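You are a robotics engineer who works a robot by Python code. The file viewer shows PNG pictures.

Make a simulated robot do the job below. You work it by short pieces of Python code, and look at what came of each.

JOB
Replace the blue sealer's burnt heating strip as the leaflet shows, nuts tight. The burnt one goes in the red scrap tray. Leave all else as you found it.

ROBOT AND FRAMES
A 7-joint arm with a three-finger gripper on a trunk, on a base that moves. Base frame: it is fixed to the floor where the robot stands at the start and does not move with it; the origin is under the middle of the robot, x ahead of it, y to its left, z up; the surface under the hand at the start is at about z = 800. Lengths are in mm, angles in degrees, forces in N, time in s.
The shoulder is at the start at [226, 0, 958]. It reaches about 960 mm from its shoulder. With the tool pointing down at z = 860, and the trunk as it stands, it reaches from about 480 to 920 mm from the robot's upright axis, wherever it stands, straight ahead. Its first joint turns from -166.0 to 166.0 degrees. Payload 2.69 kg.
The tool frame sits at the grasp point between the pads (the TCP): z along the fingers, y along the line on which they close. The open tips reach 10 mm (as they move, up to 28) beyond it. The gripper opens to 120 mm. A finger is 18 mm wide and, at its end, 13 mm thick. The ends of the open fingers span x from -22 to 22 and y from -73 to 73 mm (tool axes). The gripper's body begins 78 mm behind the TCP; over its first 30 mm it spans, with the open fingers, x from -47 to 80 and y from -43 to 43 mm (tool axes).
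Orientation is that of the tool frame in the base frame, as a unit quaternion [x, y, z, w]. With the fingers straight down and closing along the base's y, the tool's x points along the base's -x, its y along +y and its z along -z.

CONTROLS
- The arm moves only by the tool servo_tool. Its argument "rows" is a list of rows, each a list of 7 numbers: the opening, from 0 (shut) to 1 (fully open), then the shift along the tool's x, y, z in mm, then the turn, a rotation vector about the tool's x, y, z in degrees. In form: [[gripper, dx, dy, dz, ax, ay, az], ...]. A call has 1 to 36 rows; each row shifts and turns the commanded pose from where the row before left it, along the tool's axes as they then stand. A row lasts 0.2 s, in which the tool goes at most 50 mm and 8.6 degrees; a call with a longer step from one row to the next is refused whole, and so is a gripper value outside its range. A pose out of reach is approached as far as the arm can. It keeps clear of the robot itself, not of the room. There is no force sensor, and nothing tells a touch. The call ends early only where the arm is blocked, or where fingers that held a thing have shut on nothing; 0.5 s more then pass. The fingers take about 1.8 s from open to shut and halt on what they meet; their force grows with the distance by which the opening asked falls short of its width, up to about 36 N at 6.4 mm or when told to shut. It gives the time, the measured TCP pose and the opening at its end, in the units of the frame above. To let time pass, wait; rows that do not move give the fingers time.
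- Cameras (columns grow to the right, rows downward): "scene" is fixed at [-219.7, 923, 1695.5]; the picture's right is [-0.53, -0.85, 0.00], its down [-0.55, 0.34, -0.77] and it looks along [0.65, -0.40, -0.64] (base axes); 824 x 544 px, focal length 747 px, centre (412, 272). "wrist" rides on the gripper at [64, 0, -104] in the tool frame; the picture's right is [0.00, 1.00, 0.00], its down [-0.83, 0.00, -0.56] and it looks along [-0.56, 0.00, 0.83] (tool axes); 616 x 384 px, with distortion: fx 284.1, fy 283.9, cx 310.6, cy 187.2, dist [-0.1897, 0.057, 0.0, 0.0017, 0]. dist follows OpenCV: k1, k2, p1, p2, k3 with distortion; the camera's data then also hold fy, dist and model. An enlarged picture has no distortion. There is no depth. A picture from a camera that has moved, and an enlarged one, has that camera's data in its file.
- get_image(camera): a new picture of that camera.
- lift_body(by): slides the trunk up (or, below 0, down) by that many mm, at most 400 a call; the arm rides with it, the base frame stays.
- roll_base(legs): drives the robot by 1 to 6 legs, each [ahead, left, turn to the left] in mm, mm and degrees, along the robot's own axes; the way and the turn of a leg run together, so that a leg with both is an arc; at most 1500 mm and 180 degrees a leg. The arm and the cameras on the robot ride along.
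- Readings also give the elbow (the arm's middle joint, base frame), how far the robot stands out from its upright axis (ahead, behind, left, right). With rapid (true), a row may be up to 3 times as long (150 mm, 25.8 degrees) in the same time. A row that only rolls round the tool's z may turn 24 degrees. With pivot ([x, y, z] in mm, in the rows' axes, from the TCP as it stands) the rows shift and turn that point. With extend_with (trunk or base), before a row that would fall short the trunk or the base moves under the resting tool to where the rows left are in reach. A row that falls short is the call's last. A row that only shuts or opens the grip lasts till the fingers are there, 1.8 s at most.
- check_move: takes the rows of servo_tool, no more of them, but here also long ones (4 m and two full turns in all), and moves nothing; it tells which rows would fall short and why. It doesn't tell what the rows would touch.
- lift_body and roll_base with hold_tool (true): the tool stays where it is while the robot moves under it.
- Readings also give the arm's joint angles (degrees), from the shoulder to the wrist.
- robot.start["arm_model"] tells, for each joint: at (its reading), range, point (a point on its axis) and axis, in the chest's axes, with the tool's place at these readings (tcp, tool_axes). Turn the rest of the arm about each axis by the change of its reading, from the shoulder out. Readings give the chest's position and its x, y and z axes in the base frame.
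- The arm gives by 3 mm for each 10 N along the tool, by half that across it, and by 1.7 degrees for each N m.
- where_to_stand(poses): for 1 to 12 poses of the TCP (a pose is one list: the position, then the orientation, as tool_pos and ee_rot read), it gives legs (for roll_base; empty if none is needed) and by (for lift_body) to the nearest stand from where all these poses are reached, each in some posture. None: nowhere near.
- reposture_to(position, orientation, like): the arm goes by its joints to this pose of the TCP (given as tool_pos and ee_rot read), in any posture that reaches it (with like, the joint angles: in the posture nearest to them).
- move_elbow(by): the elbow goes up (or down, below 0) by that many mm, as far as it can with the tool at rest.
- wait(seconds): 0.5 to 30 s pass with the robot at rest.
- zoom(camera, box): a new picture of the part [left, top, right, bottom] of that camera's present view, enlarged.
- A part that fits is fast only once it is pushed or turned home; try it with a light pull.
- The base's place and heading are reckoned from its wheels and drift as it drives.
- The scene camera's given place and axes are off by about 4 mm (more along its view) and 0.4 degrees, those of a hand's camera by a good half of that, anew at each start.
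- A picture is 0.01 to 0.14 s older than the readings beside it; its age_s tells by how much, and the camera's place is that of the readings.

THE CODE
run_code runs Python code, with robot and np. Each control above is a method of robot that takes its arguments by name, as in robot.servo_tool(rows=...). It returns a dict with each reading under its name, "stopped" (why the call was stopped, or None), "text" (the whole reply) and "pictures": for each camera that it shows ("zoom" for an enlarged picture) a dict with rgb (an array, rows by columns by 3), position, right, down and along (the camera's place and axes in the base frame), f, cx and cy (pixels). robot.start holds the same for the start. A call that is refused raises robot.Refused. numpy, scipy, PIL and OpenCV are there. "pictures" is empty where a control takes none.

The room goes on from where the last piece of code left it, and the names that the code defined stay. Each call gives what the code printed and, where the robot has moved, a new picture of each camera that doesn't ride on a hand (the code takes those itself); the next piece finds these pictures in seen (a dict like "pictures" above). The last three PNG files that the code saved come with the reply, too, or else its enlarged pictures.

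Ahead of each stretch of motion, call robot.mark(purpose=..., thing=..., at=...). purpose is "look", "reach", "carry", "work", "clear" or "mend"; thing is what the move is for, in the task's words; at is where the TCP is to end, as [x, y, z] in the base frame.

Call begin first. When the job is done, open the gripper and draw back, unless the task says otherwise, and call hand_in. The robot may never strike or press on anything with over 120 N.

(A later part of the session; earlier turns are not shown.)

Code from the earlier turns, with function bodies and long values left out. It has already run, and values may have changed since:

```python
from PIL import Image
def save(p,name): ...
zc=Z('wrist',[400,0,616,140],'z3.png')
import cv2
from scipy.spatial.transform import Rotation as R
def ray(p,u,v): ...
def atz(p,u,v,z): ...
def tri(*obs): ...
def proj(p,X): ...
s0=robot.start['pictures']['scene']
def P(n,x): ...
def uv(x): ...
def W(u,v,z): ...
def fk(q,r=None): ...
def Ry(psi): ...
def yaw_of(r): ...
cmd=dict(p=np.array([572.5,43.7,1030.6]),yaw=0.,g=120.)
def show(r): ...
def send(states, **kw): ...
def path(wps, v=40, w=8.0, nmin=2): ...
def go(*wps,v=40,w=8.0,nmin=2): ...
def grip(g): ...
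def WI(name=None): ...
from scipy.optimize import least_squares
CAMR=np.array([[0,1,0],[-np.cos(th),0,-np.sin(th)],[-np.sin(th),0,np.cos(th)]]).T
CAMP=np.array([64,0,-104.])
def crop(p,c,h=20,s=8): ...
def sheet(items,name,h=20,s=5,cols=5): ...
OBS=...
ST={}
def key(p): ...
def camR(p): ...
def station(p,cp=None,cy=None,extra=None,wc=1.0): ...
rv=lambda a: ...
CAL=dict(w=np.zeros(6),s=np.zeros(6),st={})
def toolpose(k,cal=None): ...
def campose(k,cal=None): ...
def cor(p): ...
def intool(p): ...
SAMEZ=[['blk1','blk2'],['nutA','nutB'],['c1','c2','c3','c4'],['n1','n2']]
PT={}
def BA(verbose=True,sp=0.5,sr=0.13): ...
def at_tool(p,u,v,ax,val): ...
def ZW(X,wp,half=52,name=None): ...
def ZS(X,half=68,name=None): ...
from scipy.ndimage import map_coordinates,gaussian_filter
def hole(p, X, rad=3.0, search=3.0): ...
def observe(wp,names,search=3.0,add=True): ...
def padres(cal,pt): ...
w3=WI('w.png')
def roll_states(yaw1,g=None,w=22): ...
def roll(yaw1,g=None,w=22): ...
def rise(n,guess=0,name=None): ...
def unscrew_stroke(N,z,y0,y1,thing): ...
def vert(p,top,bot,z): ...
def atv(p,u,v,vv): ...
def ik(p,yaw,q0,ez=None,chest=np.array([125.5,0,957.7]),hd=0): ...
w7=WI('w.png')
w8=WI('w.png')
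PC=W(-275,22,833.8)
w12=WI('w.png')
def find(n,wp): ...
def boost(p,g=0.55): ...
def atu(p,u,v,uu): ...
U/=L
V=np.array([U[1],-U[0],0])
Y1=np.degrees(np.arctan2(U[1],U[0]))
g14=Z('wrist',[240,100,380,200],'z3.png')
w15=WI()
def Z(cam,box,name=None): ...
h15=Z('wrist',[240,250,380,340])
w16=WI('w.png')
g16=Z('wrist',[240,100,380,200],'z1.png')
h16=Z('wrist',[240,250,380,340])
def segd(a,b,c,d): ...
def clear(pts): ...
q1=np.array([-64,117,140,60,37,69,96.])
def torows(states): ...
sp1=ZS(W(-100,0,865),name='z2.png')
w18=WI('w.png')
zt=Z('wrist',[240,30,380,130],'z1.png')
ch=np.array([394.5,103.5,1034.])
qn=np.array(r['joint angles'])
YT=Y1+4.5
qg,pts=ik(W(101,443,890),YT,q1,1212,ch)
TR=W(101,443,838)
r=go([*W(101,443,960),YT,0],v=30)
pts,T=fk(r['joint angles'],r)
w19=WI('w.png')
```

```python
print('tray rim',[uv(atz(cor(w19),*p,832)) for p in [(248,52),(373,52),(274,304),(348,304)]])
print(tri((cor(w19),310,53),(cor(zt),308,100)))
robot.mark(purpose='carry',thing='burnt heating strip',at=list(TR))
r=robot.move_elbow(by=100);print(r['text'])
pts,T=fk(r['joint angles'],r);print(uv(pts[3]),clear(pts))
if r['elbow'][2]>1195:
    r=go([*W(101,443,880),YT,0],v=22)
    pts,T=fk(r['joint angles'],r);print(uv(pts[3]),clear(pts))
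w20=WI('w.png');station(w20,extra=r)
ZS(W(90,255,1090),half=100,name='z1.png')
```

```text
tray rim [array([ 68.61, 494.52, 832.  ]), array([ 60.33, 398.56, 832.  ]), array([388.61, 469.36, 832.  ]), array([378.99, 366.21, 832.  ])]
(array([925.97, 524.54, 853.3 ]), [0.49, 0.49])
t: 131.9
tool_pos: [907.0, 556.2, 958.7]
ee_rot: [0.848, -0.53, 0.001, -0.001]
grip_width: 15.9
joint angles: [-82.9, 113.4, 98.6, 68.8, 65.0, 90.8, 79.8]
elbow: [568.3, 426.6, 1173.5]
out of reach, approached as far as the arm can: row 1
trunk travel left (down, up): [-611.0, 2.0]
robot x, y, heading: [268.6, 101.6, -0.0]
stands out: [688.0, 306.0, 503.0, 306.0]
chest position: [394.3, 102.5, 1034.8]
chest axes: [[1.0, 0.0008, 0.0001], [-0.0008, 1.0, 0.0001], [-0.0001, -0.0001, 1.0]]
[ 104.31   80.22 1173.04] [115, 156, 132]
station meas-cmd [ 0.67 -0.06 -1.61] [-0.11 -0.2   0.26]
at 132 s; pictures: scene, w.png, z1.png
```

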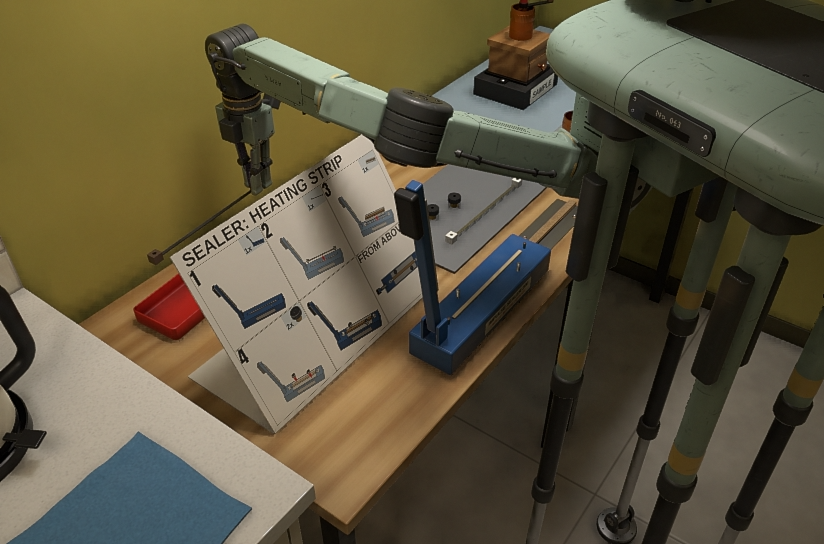

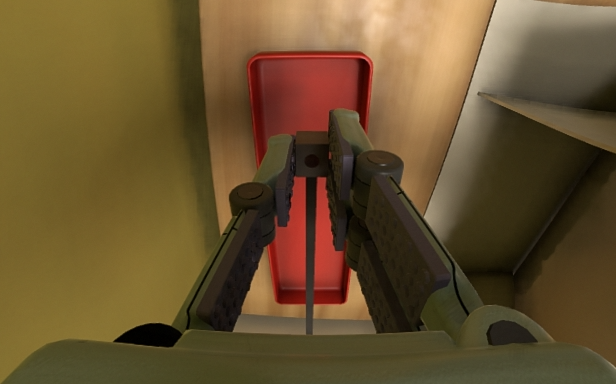

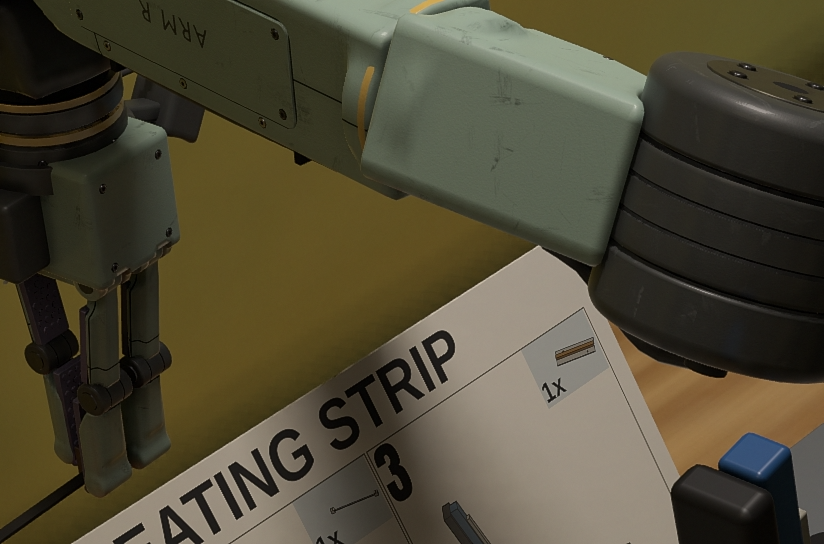

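```python
qn=np.array(r['joint angles'])
qg,pts=ik(W(101,441,856),YT,q1,1205,ch);print(qg)
for t in np.linspace(0,1,7):
    pts,T=fk(qn+(qg-qn)*t);pts=pts+ch;print(uv(pts[-1]),uv(pts[-1]+T@[-244,0,30]),uv(pts[5]),clear(pts))
```

```text
[-75.72 121.87 129.56  74.45  45.05  67.69  86.27]
[ 99.32 442.33 957.15] [342.53 423.94 926.39] [ 100.08  442.1  1192.55] [114, 155, 132]
[ 93.04 445.55 937.94] [336.44 430.9  906.67] [  94.37  446.73 1173.34] [108, 147, 139]
[ 89.25 447.12 919.3 ] [332.71 434.59 887.56] [  91.08  449.32 1154.69] [102, 139, 147]
[ 88.09 447.25 901.52] [331.54 435.26 869.52] [  90.19  449.96 1136.9 ] [96, 133, 154]
[ 89.62 446.16 884.87] [333.04 433.18 852.97] [  91.62  448.74 1120.25] [91, 128, 160]
[ 93.92 444.02 869.61] [337.27 428.63 838.34] [  95.29  445.75 1105.  ] [86, 124, 167]
[101. 441. 856.] [344.25 421.86 826.  ] [ 101.04  441.07 1091.4 ] [81, 121, 173]
at 132 s; pictures: none, as the robot has not moved
```

```python
X=W(101,441,856)
robot.mark(purpose='carry',thing='burnt heating strip',at=list(TR))
r=robot.reposture_to(position=[float(x) for x in X],orientation=[float(x) for x in R.from_matrix(Ry(YT)).as_quat()],like=[float(x) for x in qg]);print(r['text'])
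cmd['p']=X.copy();cmd['yaw']=YT
pts,T=fk(r['joint angles'],r);print(uv(pts[3]),clear(pts))
w21=WI('w.png');station(w21,extra=r)
ZS(W(90,255,1090),half=100,name='z1.png');sT=ZS(W(340,420,820),name='z2.png')
```

```text
t: 132.9
tool_pos: [906.9, 557.9, 856.5]
ee_rot: [0.848, -0.53, 0.001, -0.001]
grip_width: 15.9
joint angles: [-82.2, 111.8, 111.3, 74.4, 62.4, 76.9, 79.2]
elbow: [574.2, 435.7, 1155.0]
trunk travel left (down, up): [-611.0, 2.0]
robot x, y, heading: [268.6, 101.6, -0.0]
stands out: [688.0, 306.0, 503.0, 306.0]
chest position: [394.8, 103.1, 1034.1]
chest axes: [[1.0, 0.0008, 0.0001], [-0.0008, 1.0, 0.0], [-0.0001, 0.0, 1.0]]
[ 109.03   85.71 1155.97] [56, 122, 130]
station meas-cmd [0.57 0.86 0.07] [-0.18 -0.1   0.25]
at 133 s; pictures: scene, w.png, z1.png, z2.png
```

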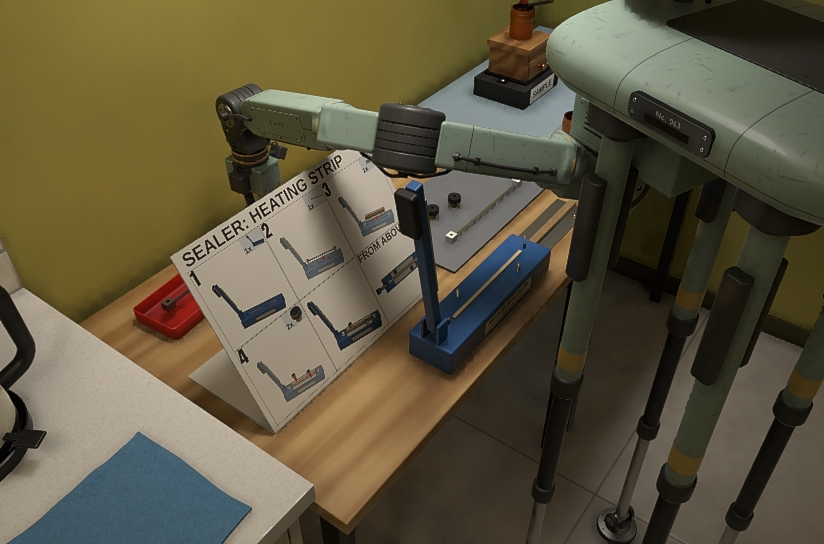

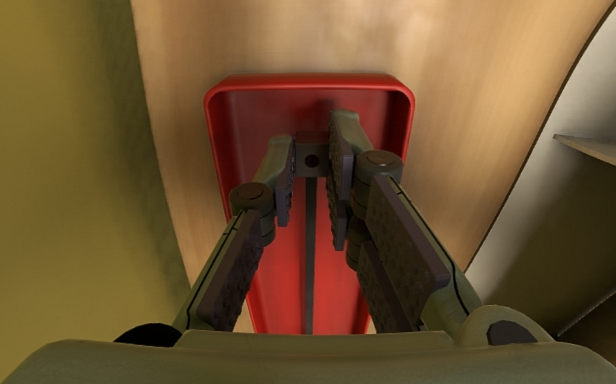

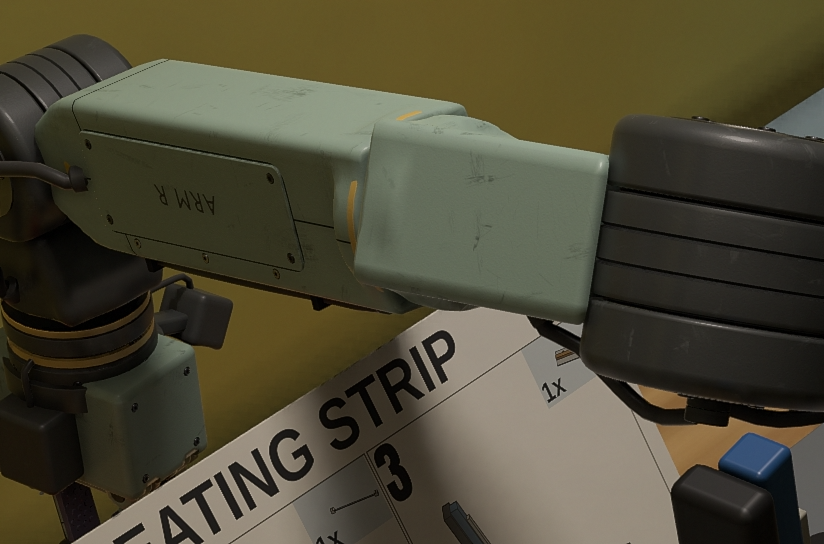

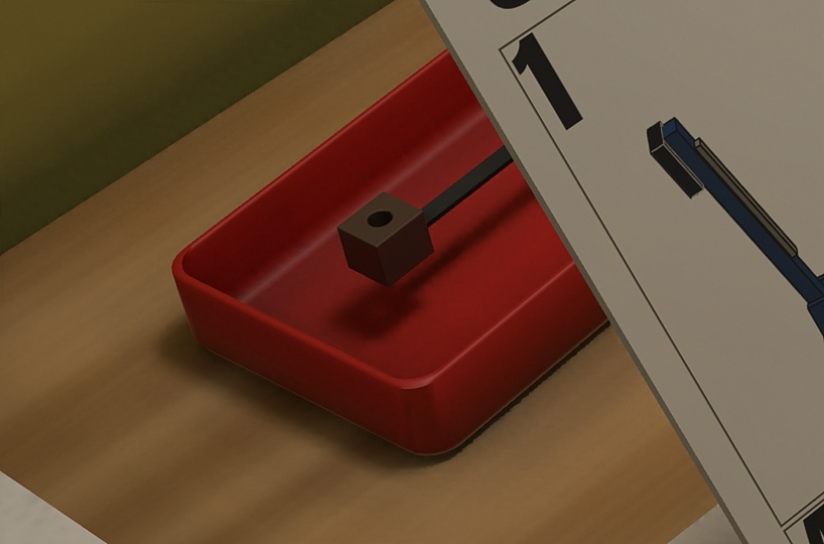

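```python
robot.mark(purpose='carry',thing='burnt heating strip',at=list(W(101,441,838)))
r=robot.move_elbow(by=55);print(r['text'])
pts,T=fk(r['joint angles'],r);c=clear(pts);print(uv(pts[3]),c)
dz=min(17,(c[0]-51)/0.72);print(dz)
if dz>3:
    r=go([*W(101,441,856-dz),YT,0],v=8)
    pts,T=fk(r['joint angles'],r);print(uv(pts[3]),clear(pts))
w22=WI('w.png');station(w22,extra=r)
ZS(W(90,255,1090),half=100,name='z1.png');sT=ZS(W(340,420,820),name='z2.png')
```

```text
t: 133.8
tool_pos: [906.4, 558.4, 856.7]
ee_rot: [0.848, -0.53, 0.001, -0.001]
grip_width: 15.9
joint angles: [-80.6, 115.2, 116.8, 74.3, 57.1, 73.8, 81.2]
elbow: [578.4, 427.0, 1171.3]
out of reach, approached as far as the arm can: row 1
trunk travel left (down, up): [-611.0, 2.0]
robot x, y, heading: [268.6, 101.6, -0.0]
stands out: [687.0, 306.0, 504.0, 306.0]
chest position: [394.9, 103.1, 1033.8]
chest axes: [[1.0, 0.0008, 0.0], [-0.0008, 1.0, 0.0], [0.0, 0.0, 1.0]]
[  98.56   89.03 1172.75] [65, 122, 142]
17
t 135.2 pos [907.8, 557.2, 839.3] cmd [906.6 557.7 839. ] yaw 115.99/116.05 tilt [0.16 0.04] g 15.9 q [-82.2, 110.4, 111.8, 74.8, 63.7, 75.7, 78.7] stop None
[ 112.1    87.9  1146.37] [43, 118, 128]
station meas-cmd [ 0.96 -0.12 -0.64] [-0.16 -0.16  0.27]
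at 135 s; pictures: scene, w.png, z1.png, z2.png
```

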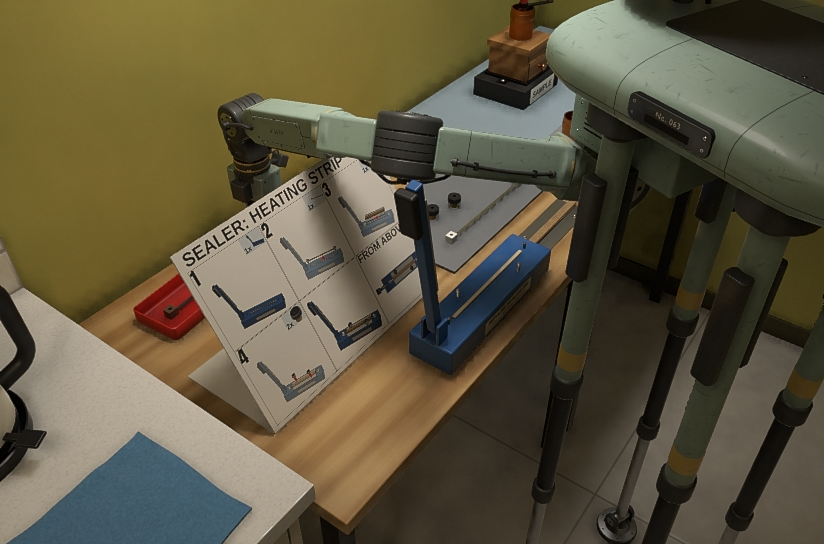

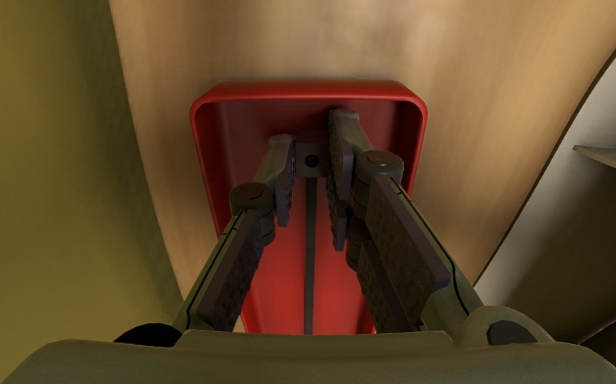

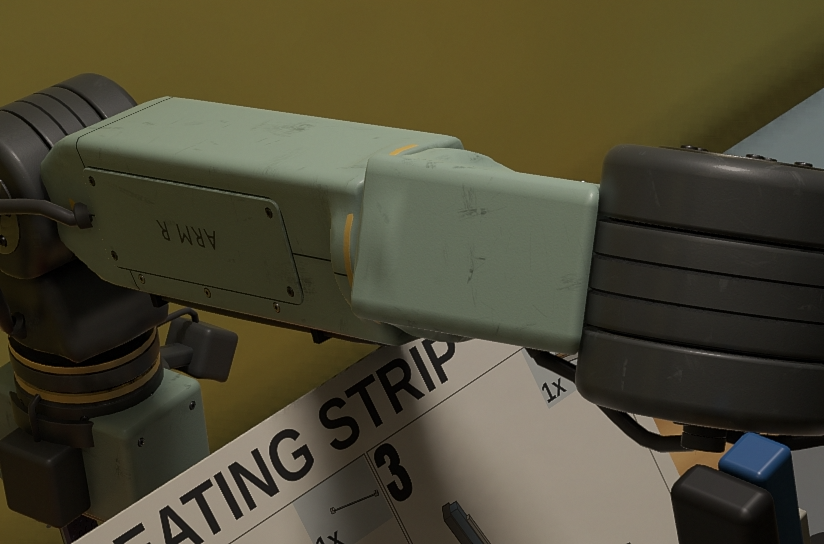

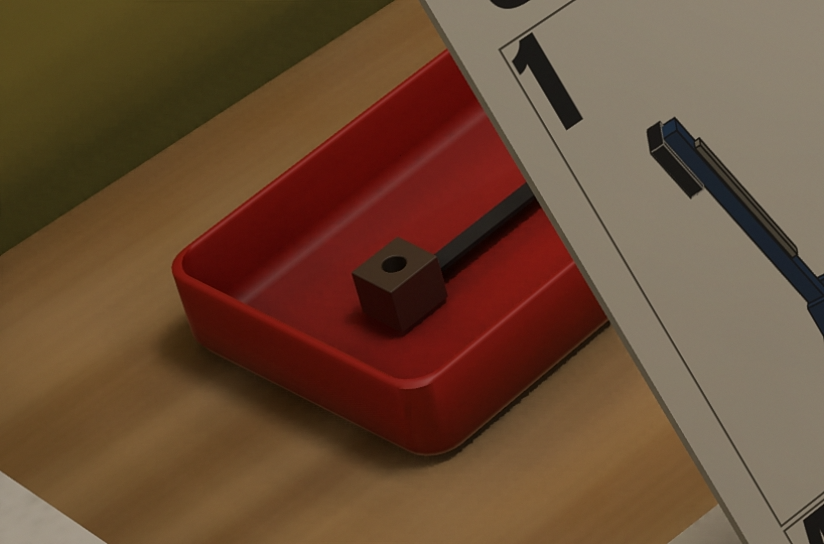

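```python
n1u=uv(PT['n1']);dn=PT['n2']-PT['n1'];YN=np.degrees(np.arctan2(dn[1],dn[0]));print(n1u,YN)
for X in (W(80,441,1000),W(-50,438,1040),W(-200,435,1040),W(n1u[0],n1u[1]+285,1000)):
    q,pts=ik(X,YN,np.array(r['joint angles']),1155,ch);print(np.round(q),np.round(uv(pts[3])),clear(pts))
E=W(n1u[0],n1u[1]+285,1010)
robot.mark(purpose='clear',thing='burnt heating strip',at=list(E))
st=[[*cmd['p'],YT,32]];cmd['g']=32
st+=path([[*W(101,441,900),YT,32],[*W(75,441,1005),YT,32],[*W(-80,438,1045),YT-1,32],[*E,YN,32]],v=42)
r=send(st)
pts,T=fk(r['joint angles'],r);print(uv(pts[3]),clear(pts))
w23=WI('w.png');sT=ZS(W(340,420,820),name='z2.png')
```

```text
[-357.19  147.83  825.98] 110.64342503204684
[-82. 109.  85.  68.  74. 101.  81.] [ 107.   89. 1155.] [122, 157, 134]
[-74. 108.  75.  76.  75. 108.  63.] [  80.  123. 1155.] [129, 136, 176]
[-61. 108.  74.  80.  74. 108.  45.] [  20.  174. 1155.] [113, 113, 249]
[-43. 109.  82.  77.  73. 101.  33.] [ -77.  219. 1155.] [120, 120, 322]
t 140.1 pos [1067.5, 129.7, 1010.4] cmd [1067.3  128.5 1010. ] yaw 110.78/110.64 tilt [-0.13 -0.19] g 32.2 q [-43.3, 113.4, 86.6, 75.5, 67.7, 98.7, 34.8] stop None
[ -80.41  210.94 1177.89] [141, 141, 325]
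at 140 s; pictures: scene, w.png, z2.png
```

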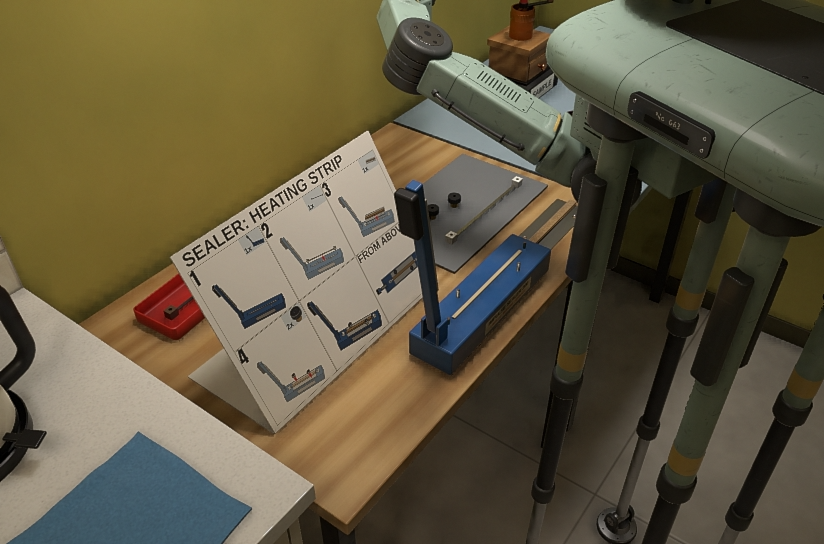

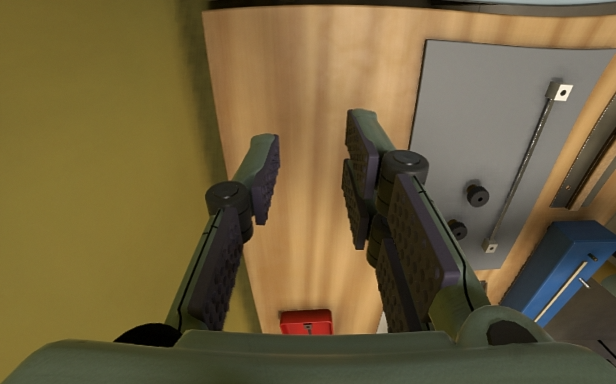

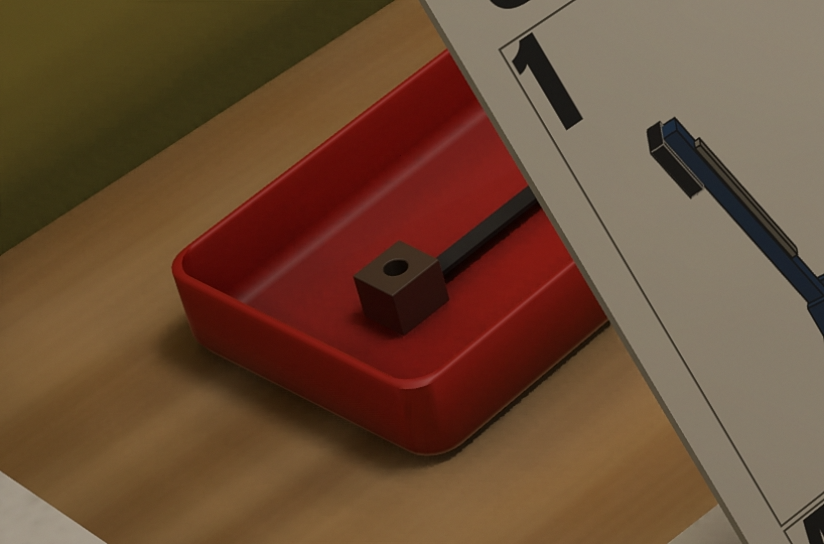

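```python
robot.mark(purpose='reach',thing='new heating strip',at=[*PT['n1'][:2],841])
b0=np.array(r['robot x, y, heading'])
r=robot.roll_base(legs=[[-265,-104,0]]);print(r['text'])
b1_=np.array(r['robot x, y, heading']);dh=b1_[2]-b0[2]
cmd['p']=rv([0,0,dh])@(cmd['p']-[*b0[:2],0])+[*b1_[:2],0];cmd['yaw']+=dh;print(cmd)
w24=WI('w.png');station(w24,extra=r)
```

```text
t: 142.3
tool_pos: [810.4, 26.0, 1010.7]
ee_rot: [0.824, -0.567, 0.001, 0.002]
grip_width: 32.2
joint angles: [-43.3, 113.4, 86.6, 75.5, 67.7, 98.7, 34.8]
elbow: [498.7, 199.4, 1181.6]
trunk travel left (down, up): [-610.0, 3.0]
robot x, y, heading: [13.0, -4.4, 0.3]
stands out: [850.0, 306.0, 306.0, 306.0]
chest position: [136.0, -2.9, 1033.7]
chest axes: [[1.0, 0.0055, 0.0003], [-0.0055, 1.0, 0.0001], [-0.0003, -0.0001, 1.0]]
{'p': array([ 811.53,   26.72, 1010.  ]), 'yaw': np.float64(110.94342503204683), 'g': 32.0}
station meas-cmd [-1.08  0.64  1.19] [-0.22  0.04  0.29]
at 142 s; pictures: scene, w.png
```

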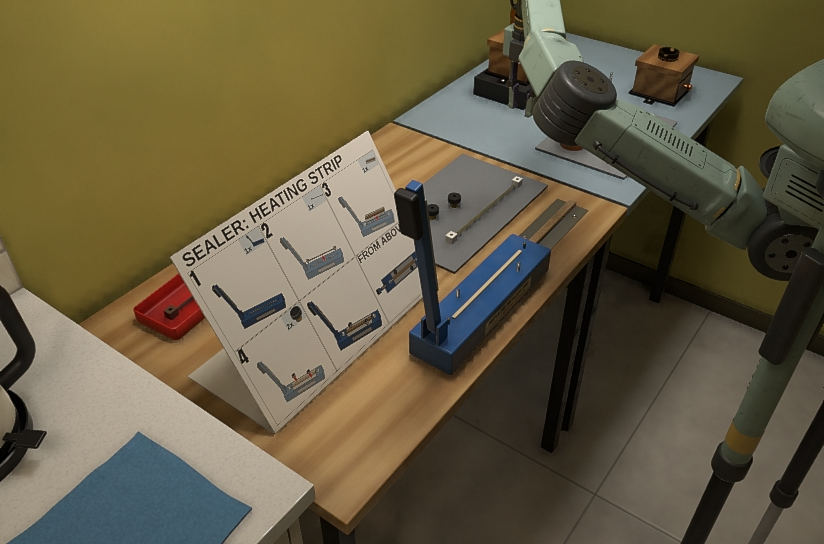

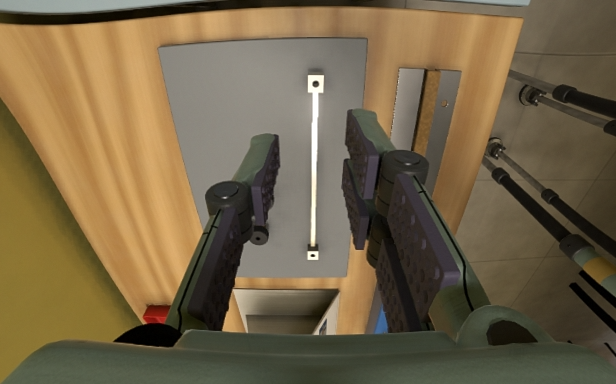

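```python
def observe(wp,names,search=3.0,add=True):
    new=[]
    for n in names:
        c=proj(cor(wp),PT[n])
        if not(0<c[0]<616 and 0<c[1]<335): print(n,'out of view');continue
        p=ZW(PT[n],wp);c,s,k=hole(p,PT[n],rad=RAD.get(n,3.15),search=search);print(n,c,s,k,'shift',atz(cor(p),*c,PT[n][2])-PT[n])
        if s>0.28: new.append((n,p,tuple(c)))
    if new: sheet(new,'z3.png',h=50,s=2)
    if add: OBS.extend(new)
    return new
RAD={}
PT['pA']=np.array([810.5,179.7,834.5])
for n in ('pA','pB'):
    PT[n][2]=835
PT['pB']=atz(cor(find('pB',w12)),297.47,187.79,835)
for n in ('pA','pB'):
    p=ZS(PT[n]);c,s,k=hole(p,PT[n],3.15,5);print(n,c,s,k,atz(cor(p),*c,835),PT[n])
    if s>0.5: OBS.append((n,p,tuple(c)))
SAMEZ.append(['pA','pB']);BA(False);print(PT['pA'],PT['pB'])
o24=observe(w24,['n1','n2','pB'],search=8,add=False)
def fit2d(obs):
    A=np.array([atz(cor(p),*c,PT[n][2])[:2] for n,p,c in obs]);B=np.array([PT[n][:2] for n,p,c in obs])
    a=A-A.mean(0);b=B-B.mean(0);t=np.degrees(np.arctan2((a[:,0]*b[:,1]-a[:,1]*b[:,0]).sum(),(a*b).sum()))
    M=rv([0,0,t]);T=np.r_[B.mean(0),0]-M@np.r_[A.mean(0),0];print('turn',t,'res',(A@M[:2,:2].T+T[:2]-B).ravel());return t,M,T
t,M,T=fit2d(o24);tp,tM=toolpose(key(w24));print(M@tp+T,cmd['p'])
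```

```text
pA [414.61 277.58] 0.63 1 [810.58 180.44 835.  ] [810.5 179.7 835. ]
pB [414.18 275.96] 0.66 1 [800.03 241.12 835.  ] [799.68 240.94 835.  ]
[811.68 179.64 834.09] [801.16 240.33 834.09]
n1 [282.45 214.93] 0.7 1.04 shift [3.23 3.65 0.  ]
n2 [300.96 194.45] 0.7 1 shift [1.76 2.85 0.  ]
pB [311.27 197.51] 0.7 0.96 shift [1.71 3.2  0.  ]
turn -0.38501871358728945 res [ 0.    0.22  0.07  0.   -0.07 -0.22]
[ 807.56   23.22 1010.63] [ 811.53   26.72 1010.  ]
at 142 s; pictures: z3.png
```

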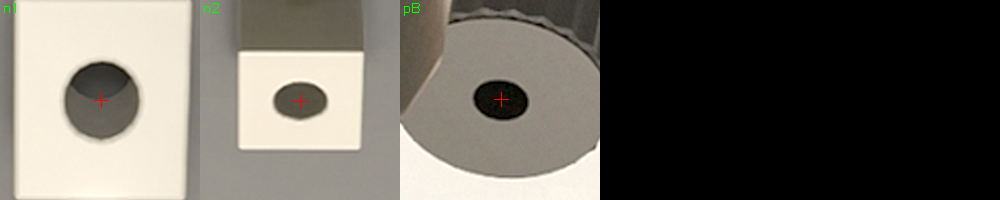

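```python
ODO=[t,M,T]
cmd['p']=M@cmd['p']+T;cmd['yaw']+=t
def station(p,cp=None,cy=None,extra=None,wc=1.0):
    cp=cmd['p'] if cp is None else cp; cy=cmd['yaw'] if cy is None else cy
    _,M,T=ODO
    Rm=M@camR(p)@CAMR.T; pm=M@np.array(p['position'])+T-Rm@CAMP
    ps=[pm,np.array(cp,float)];Rs=[Rm,Ry(cy)];ws=[1,wc]
    if extra is not None: ps.append(M@np.array(extra['tool_pos'])+T);Rs.append(M@R.from_quat(extra['ee_rot']).as_matrix());ws.append(1)
    ST[key(p)]=(np.average(ps,0,ws),R.from_matrix(Rs).mean(ws).as_matrix())
    print('station meas-cmd',pm-cp,R.from_matrix(Rm@Ry(cy).T).as_rotvec(degrees=True))
dn=PT['n2']-PT['n1'];YN=np.degrees(np.arctan2(dn[1],dn[0]))
N1=np.array([*PT['n1'][:2],PT['n1'][2]+15]);print(N1,YN)
robot.mark(purpose='reach',thing='new heating strip',at=list(N1))
r=go([*N1[:2],880,YN,32],[*N1,YN,32],v=32)
w25=WI('w.png');station(w25,extra=r)
o25=observe(w25,['n1','pA','pB'],add=False)
g25=Z('wrist',[240,100,380,200],'z1.png');h25=Z('wrist',[240,250,380,340],'z2.png')
```

```text
[802.21  23.83 840.98] 110.64387118885631
t 144.3 pos [803.4, 26.3, 842.4] cmd [802.2  23.8 841. ] yaw 110.94/110.64 tilt [-0.04 -0.25] g 32.2 q [-46.2, 101.7, 96.0, 87.1, 77.7, 84.7, 29.7] stop None
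station meas-cmd [-2.02  0.19  0.47] [-0.17  0.06  0.  ]
n1 [323.29 195.17] 0.63 1.08 shift [-0.71 -0.49  0.  ]
pA [330.37 180.4 ] 0.7 0.96 shift [-0.8  -1.02  0.  ]
pB out of view
at 144 s; pictures: scene, z3.png, z1.png, z2.png
```

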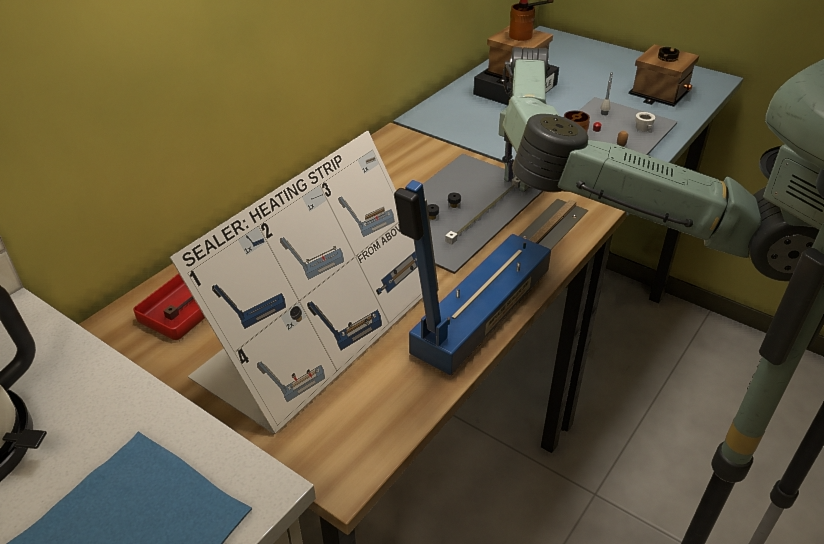

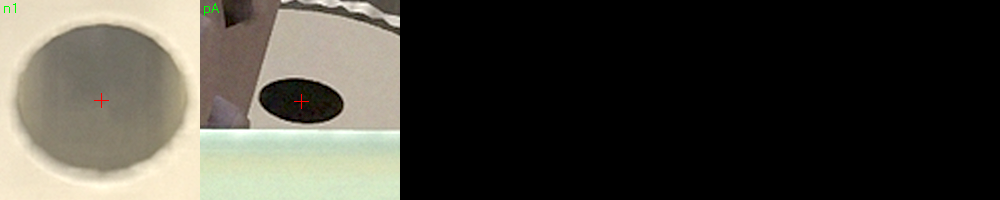

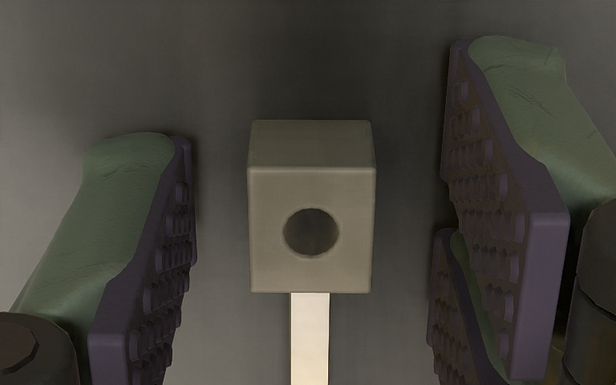

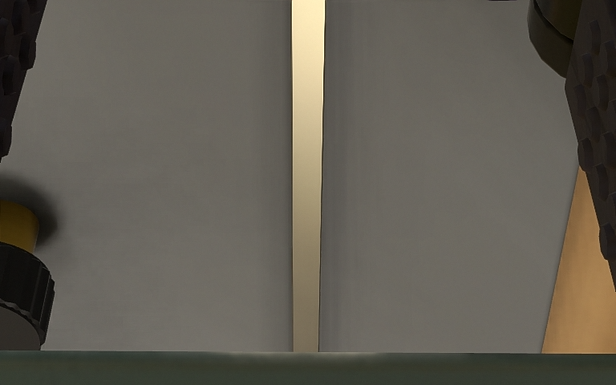

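```python
N1c=N1+Ry(YN)@[0.7,-0.6,0]
r=send([[*N1c,YN,24],[*N1c,YN,0]])
B1=np.array([*PT['blk1'][:2],888.]);Y1=np.degrees(np.arctan2(*(PT['blk2']-PT['blk1'])[[1,0]]))
robot.mark(purpose='carry',thing='new heating strip',at=list(B1))
if 14<r['grip_width']<17.5:
    r=go([*N1c[:2],862,YN,0],[*W(-300,90,925),YN+.3,0],[*W(-160,10,927),Y1,0],[*B1[:2],908,Y1,0],v=26)
w26=WI('w.png');station(w26,extra=r)
g26=Z('wrist',[240,100,380,200],'z1.png');h26=Z('wrist',[240,250,380,340]);s26=ZS(W(10,0,865),name='z2.png')
rise('blk2',19)
```

```text
t 145.5 pos [804.0, 25.0, 840.6] cmd [803.   23.4 841. ] yaw 110.94/110.64 tilt [-0.04 -0.25] g 15.9 q [-46.0, 101.7, 96.0, 87.0, 77.7, 84.7, 29.6] stop None
t 149.0 pos [579.4, 189.4, 908.8] cmd [578.5 188.4 908. ] yaw 111.86/111.59 tilt [-0.26 -0.38] g 15.9 q [-92.8, 105.3, 80.2, 122.4, 71.6, 89.8, 37.6] stop None
station meas-cmd [-0.61  0.12  0.69] [-0.36  0.16  0.19]
blk2 rise 19.83 side -0.63 mm 0.7 1.08
at 149 s; pictures: scene, w.png, z1.png, z2.png
```

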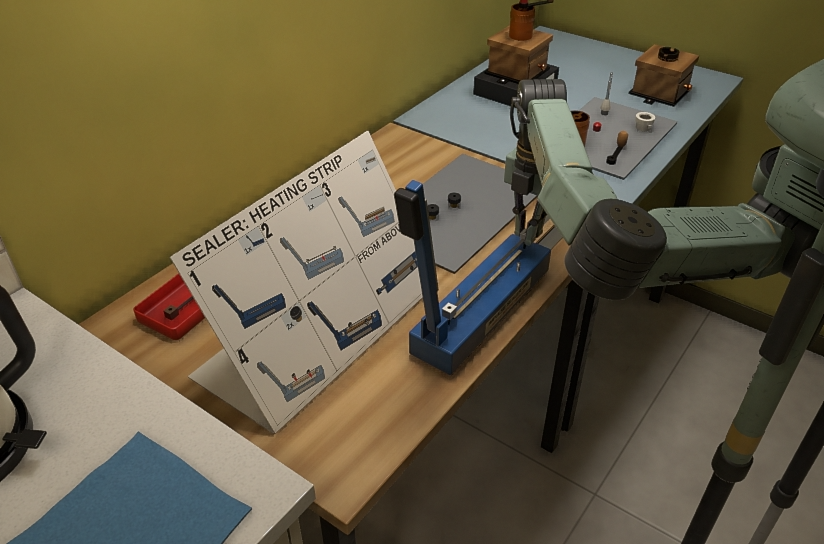

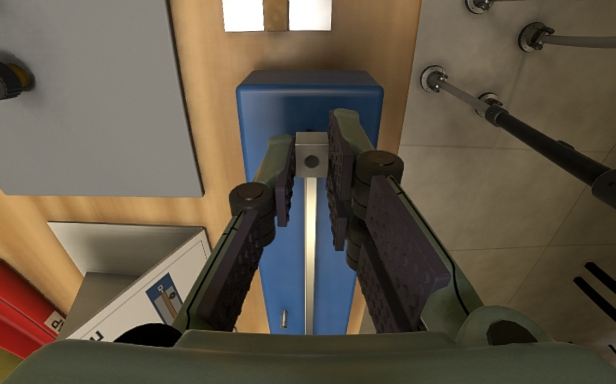

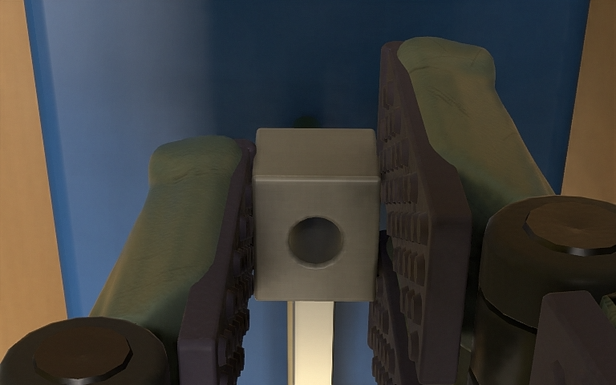

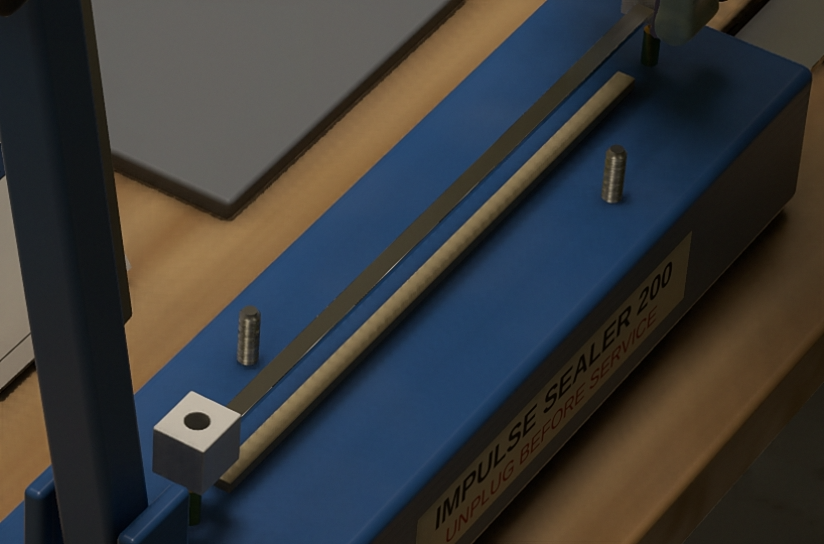

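```python
def cast(q,u,v):
    o,d=ray(q,u,v);best=None
    for z,(u0,u1,v0,v1) in [(858,(-150,190,-42,42)),(810,(-405,-39,93,327)),(804,(-900,440,-76,560))]:
        tt=(z-o[2])/d[2];X=o+d*tt;a=uv(X)
        if tt>0 and u0<a[0]<u1 and v0<a[1]<v1 and (best is None or tt<best[0]): best=(tt,X)
    n=V*263-np.array([0,0,149.]);tt=(W(0,105.5,805)-o)@n/(d@n);X=o+d*tt;a=uv(X)
    if tt>0 and -5<a[0]<420 and 804<a[2]<1068 and (best is None or tt<best[0]): best=(tt,X)
    return None if best is None else best[1]
HAND=np.array([(0,384),(0,345),(110,318),(160,310),(200,195),(245,122),(300,122),(325,100),(385,100),(400,140),(435,150),(500,295),(560,325),(616,345),(616,384)],np.int32)
def localize(wp,ref,excl=(),name=None):
    m=np.full((384,616),255,np.uint8);cv2.fillPoly(m,[HAND],0)
    for b in excl: m[b[1]:b[3],b[0]:b[2]]=0
    m[:6]=0;m[:,:6]=0;m[:,-6:]=0
    def G(p):
        g=np.log(cv2.cvtColor(p['rgb'],cv2.COLOR_RGB2GRAY).astype(np.float32)+15);g=gaussian_filter(g,0.7)-gaussian_filter(g,5);return np.clip(128+g*170,0,255).astype(np.uint8)
    a,b=G(ref),G(wp);pts=cv2.goodFeaturesToTrack(a,200,0.01,8,mask=m)[:,0];qr=cor(ref);qw=cor(wp)
    X=[cast(qr,*p) for p in pts];ok=[x is not None for x in X];pts=pts[ok];X=np.array([x for x in X if x is not None])
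    ini=np.array([proj(qw,x) for x in X],np.float32)
    nx,stt,er=cv2.calcOpticalFlowPyrLK(a,b,pts,ini.copy(),winSize=(13,13),maxLevel=1,flags=cv2.OPTFLOW_USE_INITIAL_FLOW)
    ok=stt[:,0]>0;X=X[ok];nx=nx[ok];k=key(wp)
    def f(d):
        CAL['st'][k]=d;q=cor(wp);return np.r_[((np.array([proj(q,x) for x in X])-nx)/0.3).ravel(),d[:3]/1.2,d[3:]/0.15]
    s=least_squares(f,np.zeros(6),loss='soft_l1');s=least_squares(f,s.x,loss='cauchy');e=np.linalg.norm(f(s.x)[:-6].reshape(-1,2),axis=1)*0.3
    print('localize n',len(e),'inl',(e<0.5).sum(),'med %.2f'%np.median(e),s.x)
    if name:
        im=wp['rgb'].copy()
        for p,ee in zip(nx,e): cv2.circle(im,(int(p[0]),int(p[1])),3,(0,255,0) if ee<0.5 else (255,0,0),1)
        Image.fromarray(im).save(name)
    tp,tM=toolpose(k);print('tool uv',uv(tp),'-cmd',tp-cmd['p'],'rot',R.from_matrix(tM@Ry(cmd['yaw']).T).as_rotvec(degrees=True));return tp,tM
tp,tM=localize(w26,w16,[(60,0,140,150)],'z1.png')
def held_hole(g,wp,z=15):
    tp,tM=toolpose(key(wp));c,s,k=hole(g,tp+tM@[0,0,z],3.15);return at_tool(g,*c,2,z),s,k
print('old in tool',held_hole(g15,w15),held_hole(g16,w16),'new',held_hole(g26,w26))
hb=tp+tM@held_hole(g26,w26)[0];print('held block',uv(hb))
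pin1=tri((cor(g14),312.3,227.8),(cor(find('blk1',w3)),951.5-616,562-384),(cor(zc),157,280));print('pin1',uv(pin1[0]),pin1[1])
pin2=tri((cor(find('blk2',w7)),276,188.5),(cor(find('blk2',w8)),333.5,566.5-384));print('pin2',uv(pin2[0]),pin2[1])
print('old blocks',uv(PT['blk1']),uv(PT['blk2']),'new length',np.linalg.norm(PT['n2']-PT['n1']))
c,s,k=hole(s26,PT['blk2']+[0,0,20],3.15);print('far block',uv(atu(s26,*c,uv(hb)[0]+244)))
def ribbon(h,wp,zt=24.5):
    g=np.log(h['rgb'].astype(float)+10);g=g[:,:,0]-g[:,:,2];out=[]
    for y in (20,120,220,320):
        row=gaussian_filter(g[y-4:y+5].mean(0),1);d=np.gradient(row);a=275+d[275:305].argmax();b=310+d[310:340].argmin();out.append((a,b))
    return out
print(ribbon(h16,w16),ribbon(h26,w26))
Image.fromarray(np.hstack([boost(h15)[:,200:400],boost(h16)[:,200:400],boost(h26)[:,200:400]])).save('z2.png')
```

```text
localize n 39 inl 26 med 0.28 [-0.14 -0.97  0.18 -0.03  0.06  0.01]
tool uv [-122.85   -0.92  908.68] -cmd [-0.77 -1.23  0.68] rot [-0.28  0.19  0.03]
old in tool (array([ 0.07,  0.13, 15.  ]), 0.68, 1.08) (array([-0.  ,  0.19, 15.  ]), 0.6, 1.08) new (array([-0.42,  0.04, 15.  ]), 0.52, 1.08)
held block [-122.48   -1.04  893.68]
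pin1 [-122.06    0.24  870.35] [0.11, 0.09, 0.15]
pin2 [121.85   0.08 870.31] [0.04, 0.04]
old blocks [-121.99    0.25  872.94] [121.91   0.08 872.96] new length 244.0161065615983
far block [121.52  -0.28 892.5 ]
[(np.int64(290), np.int64(328)), (np.int64(290), np.int64(325)), (np.int64(290), np.int64(322)), (np.int64(290), np.int64(319))] [(np.int64(288), np.int64(328)), (np.int64(288), np.int64(326)), (np.int64(288), np.int64(323)), (np.int64(289), np.int64(320))]
at 149 s; pictures: z1.png, z2.png
```

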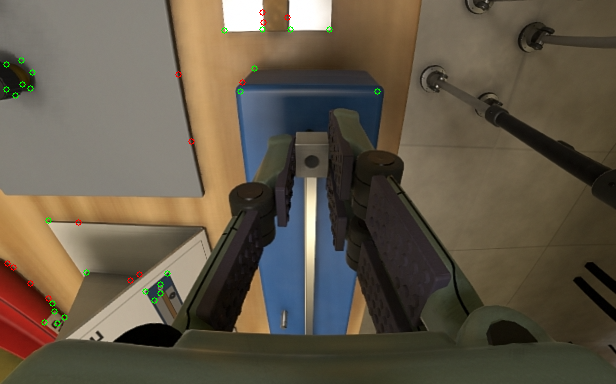

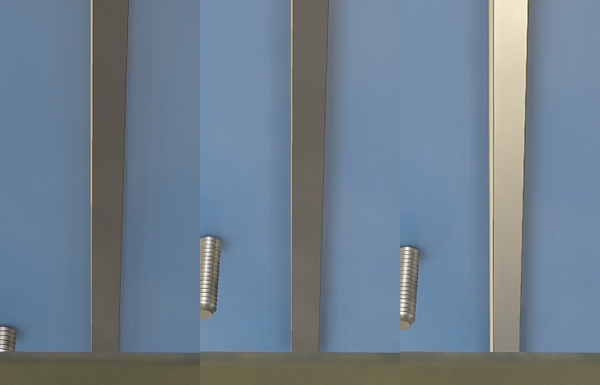

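```python
P2=cmd['p']+0.4*U+1.2*V;P2[2]=902
r=go([*P2,cmd['yaw']+0.2,0],v=6)
w27=WI();station(w27,extra=r)
tp,tM=localize(w27,w16,[(60,0,140,150)])
g27=Z('wrist',[240,100,380,200],'z1.png');s27=ZS(W(0,0,870),name='z2.png')
hb=tp+tM@held_hole(g27,w27)[0];print('held block',uv(hb))
c,s,k=hole(s27,PT['blk2']+[0,0,14],3.15);print('far block',uv(atu(s27,*c,uv(hb)[0]+244)),s)
```

```text
t 150.0 pos [579.6, 189.5, 903.1] cmd [579.5 189.2 902. ] yaw 111.86/111.79 tilt [-0.26 -0.38] g 15.9 q [-92.7, 104.9, 80.9, 122.4, 72.3, 89.5, 37.6] stop None
station meas-cmd [-1.59  0.74  1.92] [-0.35  0.18 -0.03]
localize n 38 inl 21 med 0.39 [ 0.18 -0.41  0.28  0.01  0.05 -0.05]
tool uv [-121.85    0.23  903.28] -cmd [-1.04 -0.7   1.28] rot [-0.23  0.2  -0.17]
held block [-121.47    0.11  888.28]
far block [122.53   0.86 886.52] 0.7
at 150 s; pictures: scene, z1.png, z2.png
```

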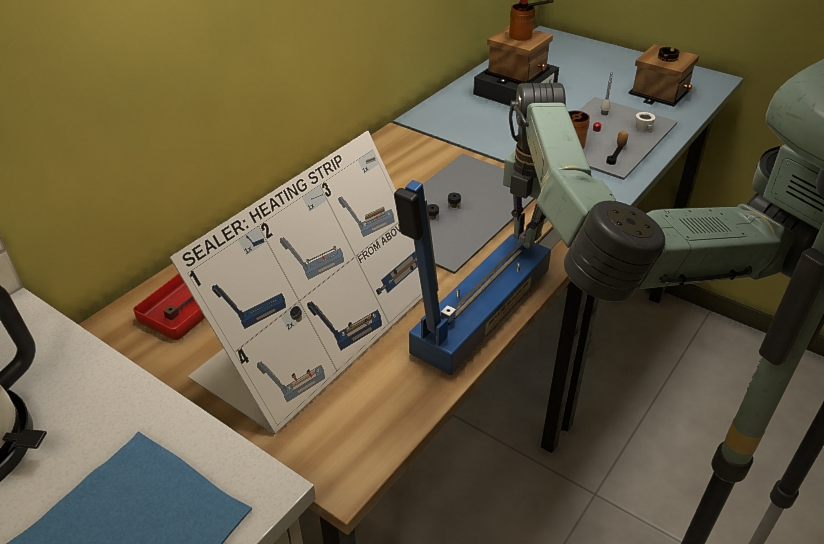

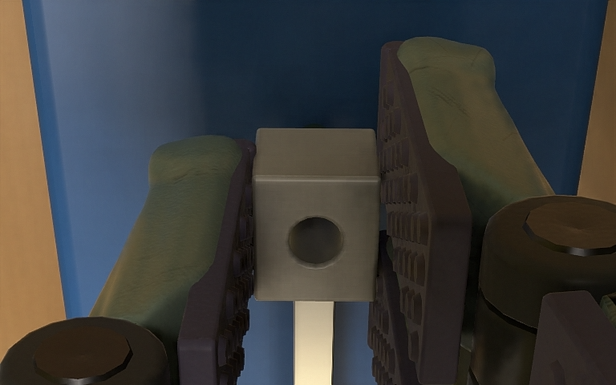

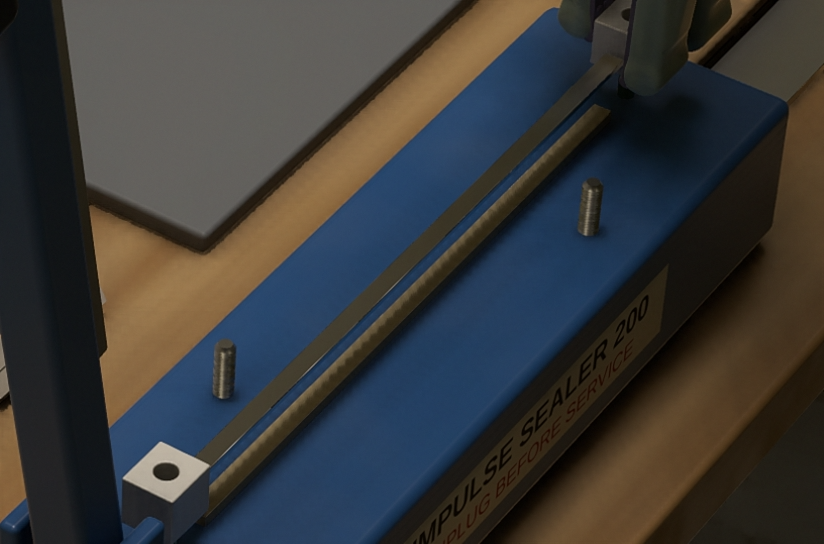

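```python
P2=cmd['p']-0.5*U-0.3*V;y=cmd['yaw']+0.05
robot.mark(purpose='carry',thing='new heating strip',at=[*P2[:2],886.3])
r=send([[*P2[:2],z,y,0] for z in (901.3,900,898,895.5,893)])
w28=WI();station(w28,extra=r)
g28=Z('wrist',[240,100,380,200],'z1.png');h=rise('blk2',5)
print(held_hole(g28,w28))
if h<7:
    r=send([[*P2[:2],z,y,0] for z in (890,887.5,886.2)])
    w28=WI();station(w28,extra=r)
    g28=Z('wrist',[240,100,380,200],'z1.png');rise('blk2',0)
s28=ZS(W(0,0,870),name='z2.png')
```

```text
t 151.3 pos [578.7, 189.8, 895.0] cmd [579.4 188.6 893. ] yaw 112.17/111.84 tilt [-0.13 -0.19] g 15.9 q [-92.6, 104.4, 82.0, 123.0, 73.3, 88.7, 37.0] stop None
station meas-cmd [-1.07 -0.88  0.84] [-0.23  0.19  0.17]
blk2 rise 5.01 side -0.12 mm 0.7 1.08
(array([-0.39,  0.02, 15.  ]), 0.51, 1.08)
t 152.1 pos [580.0, 189.6, 888.8] cmd [579.4 188.6 886.2] yaw 112.17/111.84 tilt [-0.13 -0.19] g 15.9 q [-92.6, 104.1, 82.7, 123.2, 74.0, 88.3, 36.9] stop None
station meas-cmd [-2.14 -0.38  3.18] [-0.28  0.15  0.2 ]
blk2 rise -0.55 side -0.15 mm 0.7 1.08
at 152 s; pictures: scene, z1.png, z2.png
```

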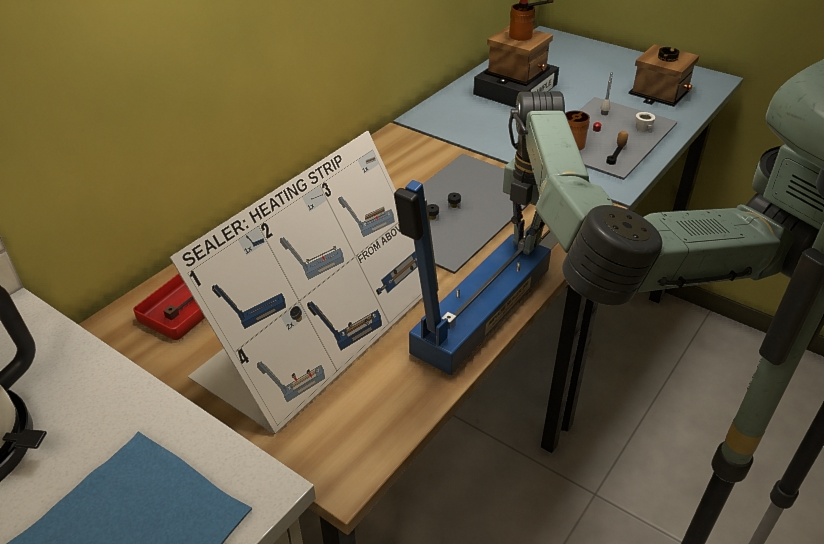

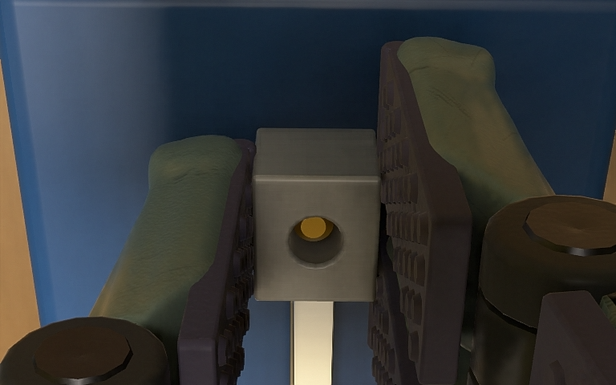

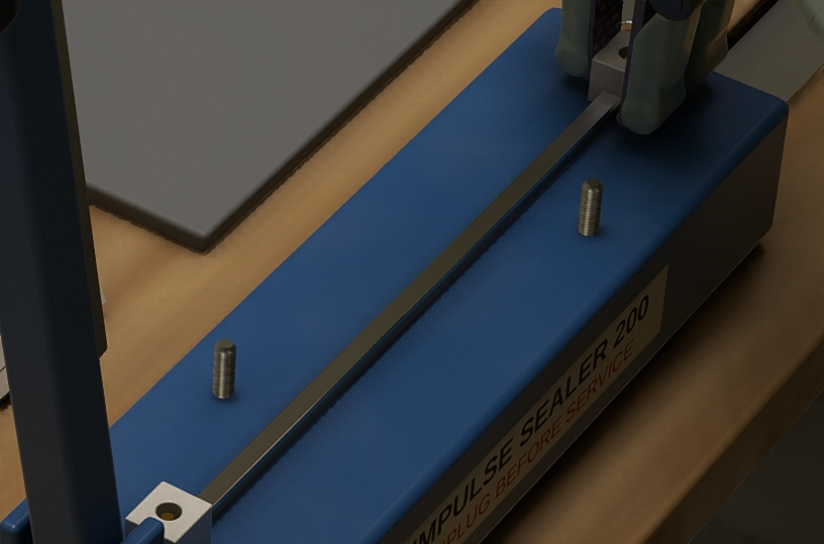

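```python
cmd['p']=cmd['p']+[-0.9,-0.7,1.2]
cu=np.array([np.cos(np.radians(111.6)),np.sin(np.radians(111.6)),0]);cv_=np.array([cu[1],-cu[0],0])
hs=[]
for sg in (1,-1):
    X=np.array([*PC[:2],806])+sg*(60*cu+23*cv_);c,s,k=hole(sp1,X,4.0);print(proj(cor(sp1),X),c,s)
print(atz(cor(sp1),753,69,806)-(np.array([*PC[:2],806])-(60*cu+23*cv_)),atz(cor(sp1),454,195.5,806)-(np.array([*PC[:2],806])+(60*cu+23*cv_)))
print((atz(cor(w16),226,28,806)+atz(cor(w16),332,27,806))/2-98*cu)
robot.mark(purpose='clear',thing='new heating strip',at=list(cmd['p']))
grip(32)
G2=np.array([*PC[:2],834.0])
robot.mark(purpose='reach',thing='cover',at=list(G2))
p0=cmd['p'].copy()
r=go([*p0[:2],908,cmd['yaw'],32],[*W(-195,10,915),111.7,32],[*G2[:2],858,111.6,32],[*G2,111.6,32],v=24)
w29=WI('w.png');station(w29,extra=r)
g29=Z('wrist',[240,100,380,200],'z1.png');s29=ZS(W(10,0,865),name='z2.png')
rise('blk1');rise('blk2')
```

```text
[456.42 190.95] [453.49 196.72] 0.32
[754.5   64.54] [752.35  70.68] 0.26
[-1.67  2.15  0.  ] [-1.49  2.19  0.  ]
[654.7   54.96 806.  ]
t 152.9 pos [580.2, 189.6, 886.6] cmd [578.5 187.9 887.4] yaw 111.92/111.84 tilt [-0.19 -0.28] g 32.6 q [-92.6, 103.9, 82.9, 123.3, 74.3, 88.1, 36.8] stop None
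t 155.8 pos [657.3, 56.3, 833.5] cmd [655.3  54.2 834. ] yaw 112.17/111.60 tilt [-0.03 -0.25] g 32.6 q [-67.4, 104.0, 92.6, 118.9, 78.7, 81.0, 17.9] stop None
station meas-cmd [-2.23 -0.36 -0.01] [-0.22  0.06  0.42]
blk1 rise -0.40 side -0.17 mm 0.67 1.08
blk2 rise -0.66 side -0.15 mm 0.7 1.08
at 156 s; pictures: scene, w.png, z1.png, z2.png
```

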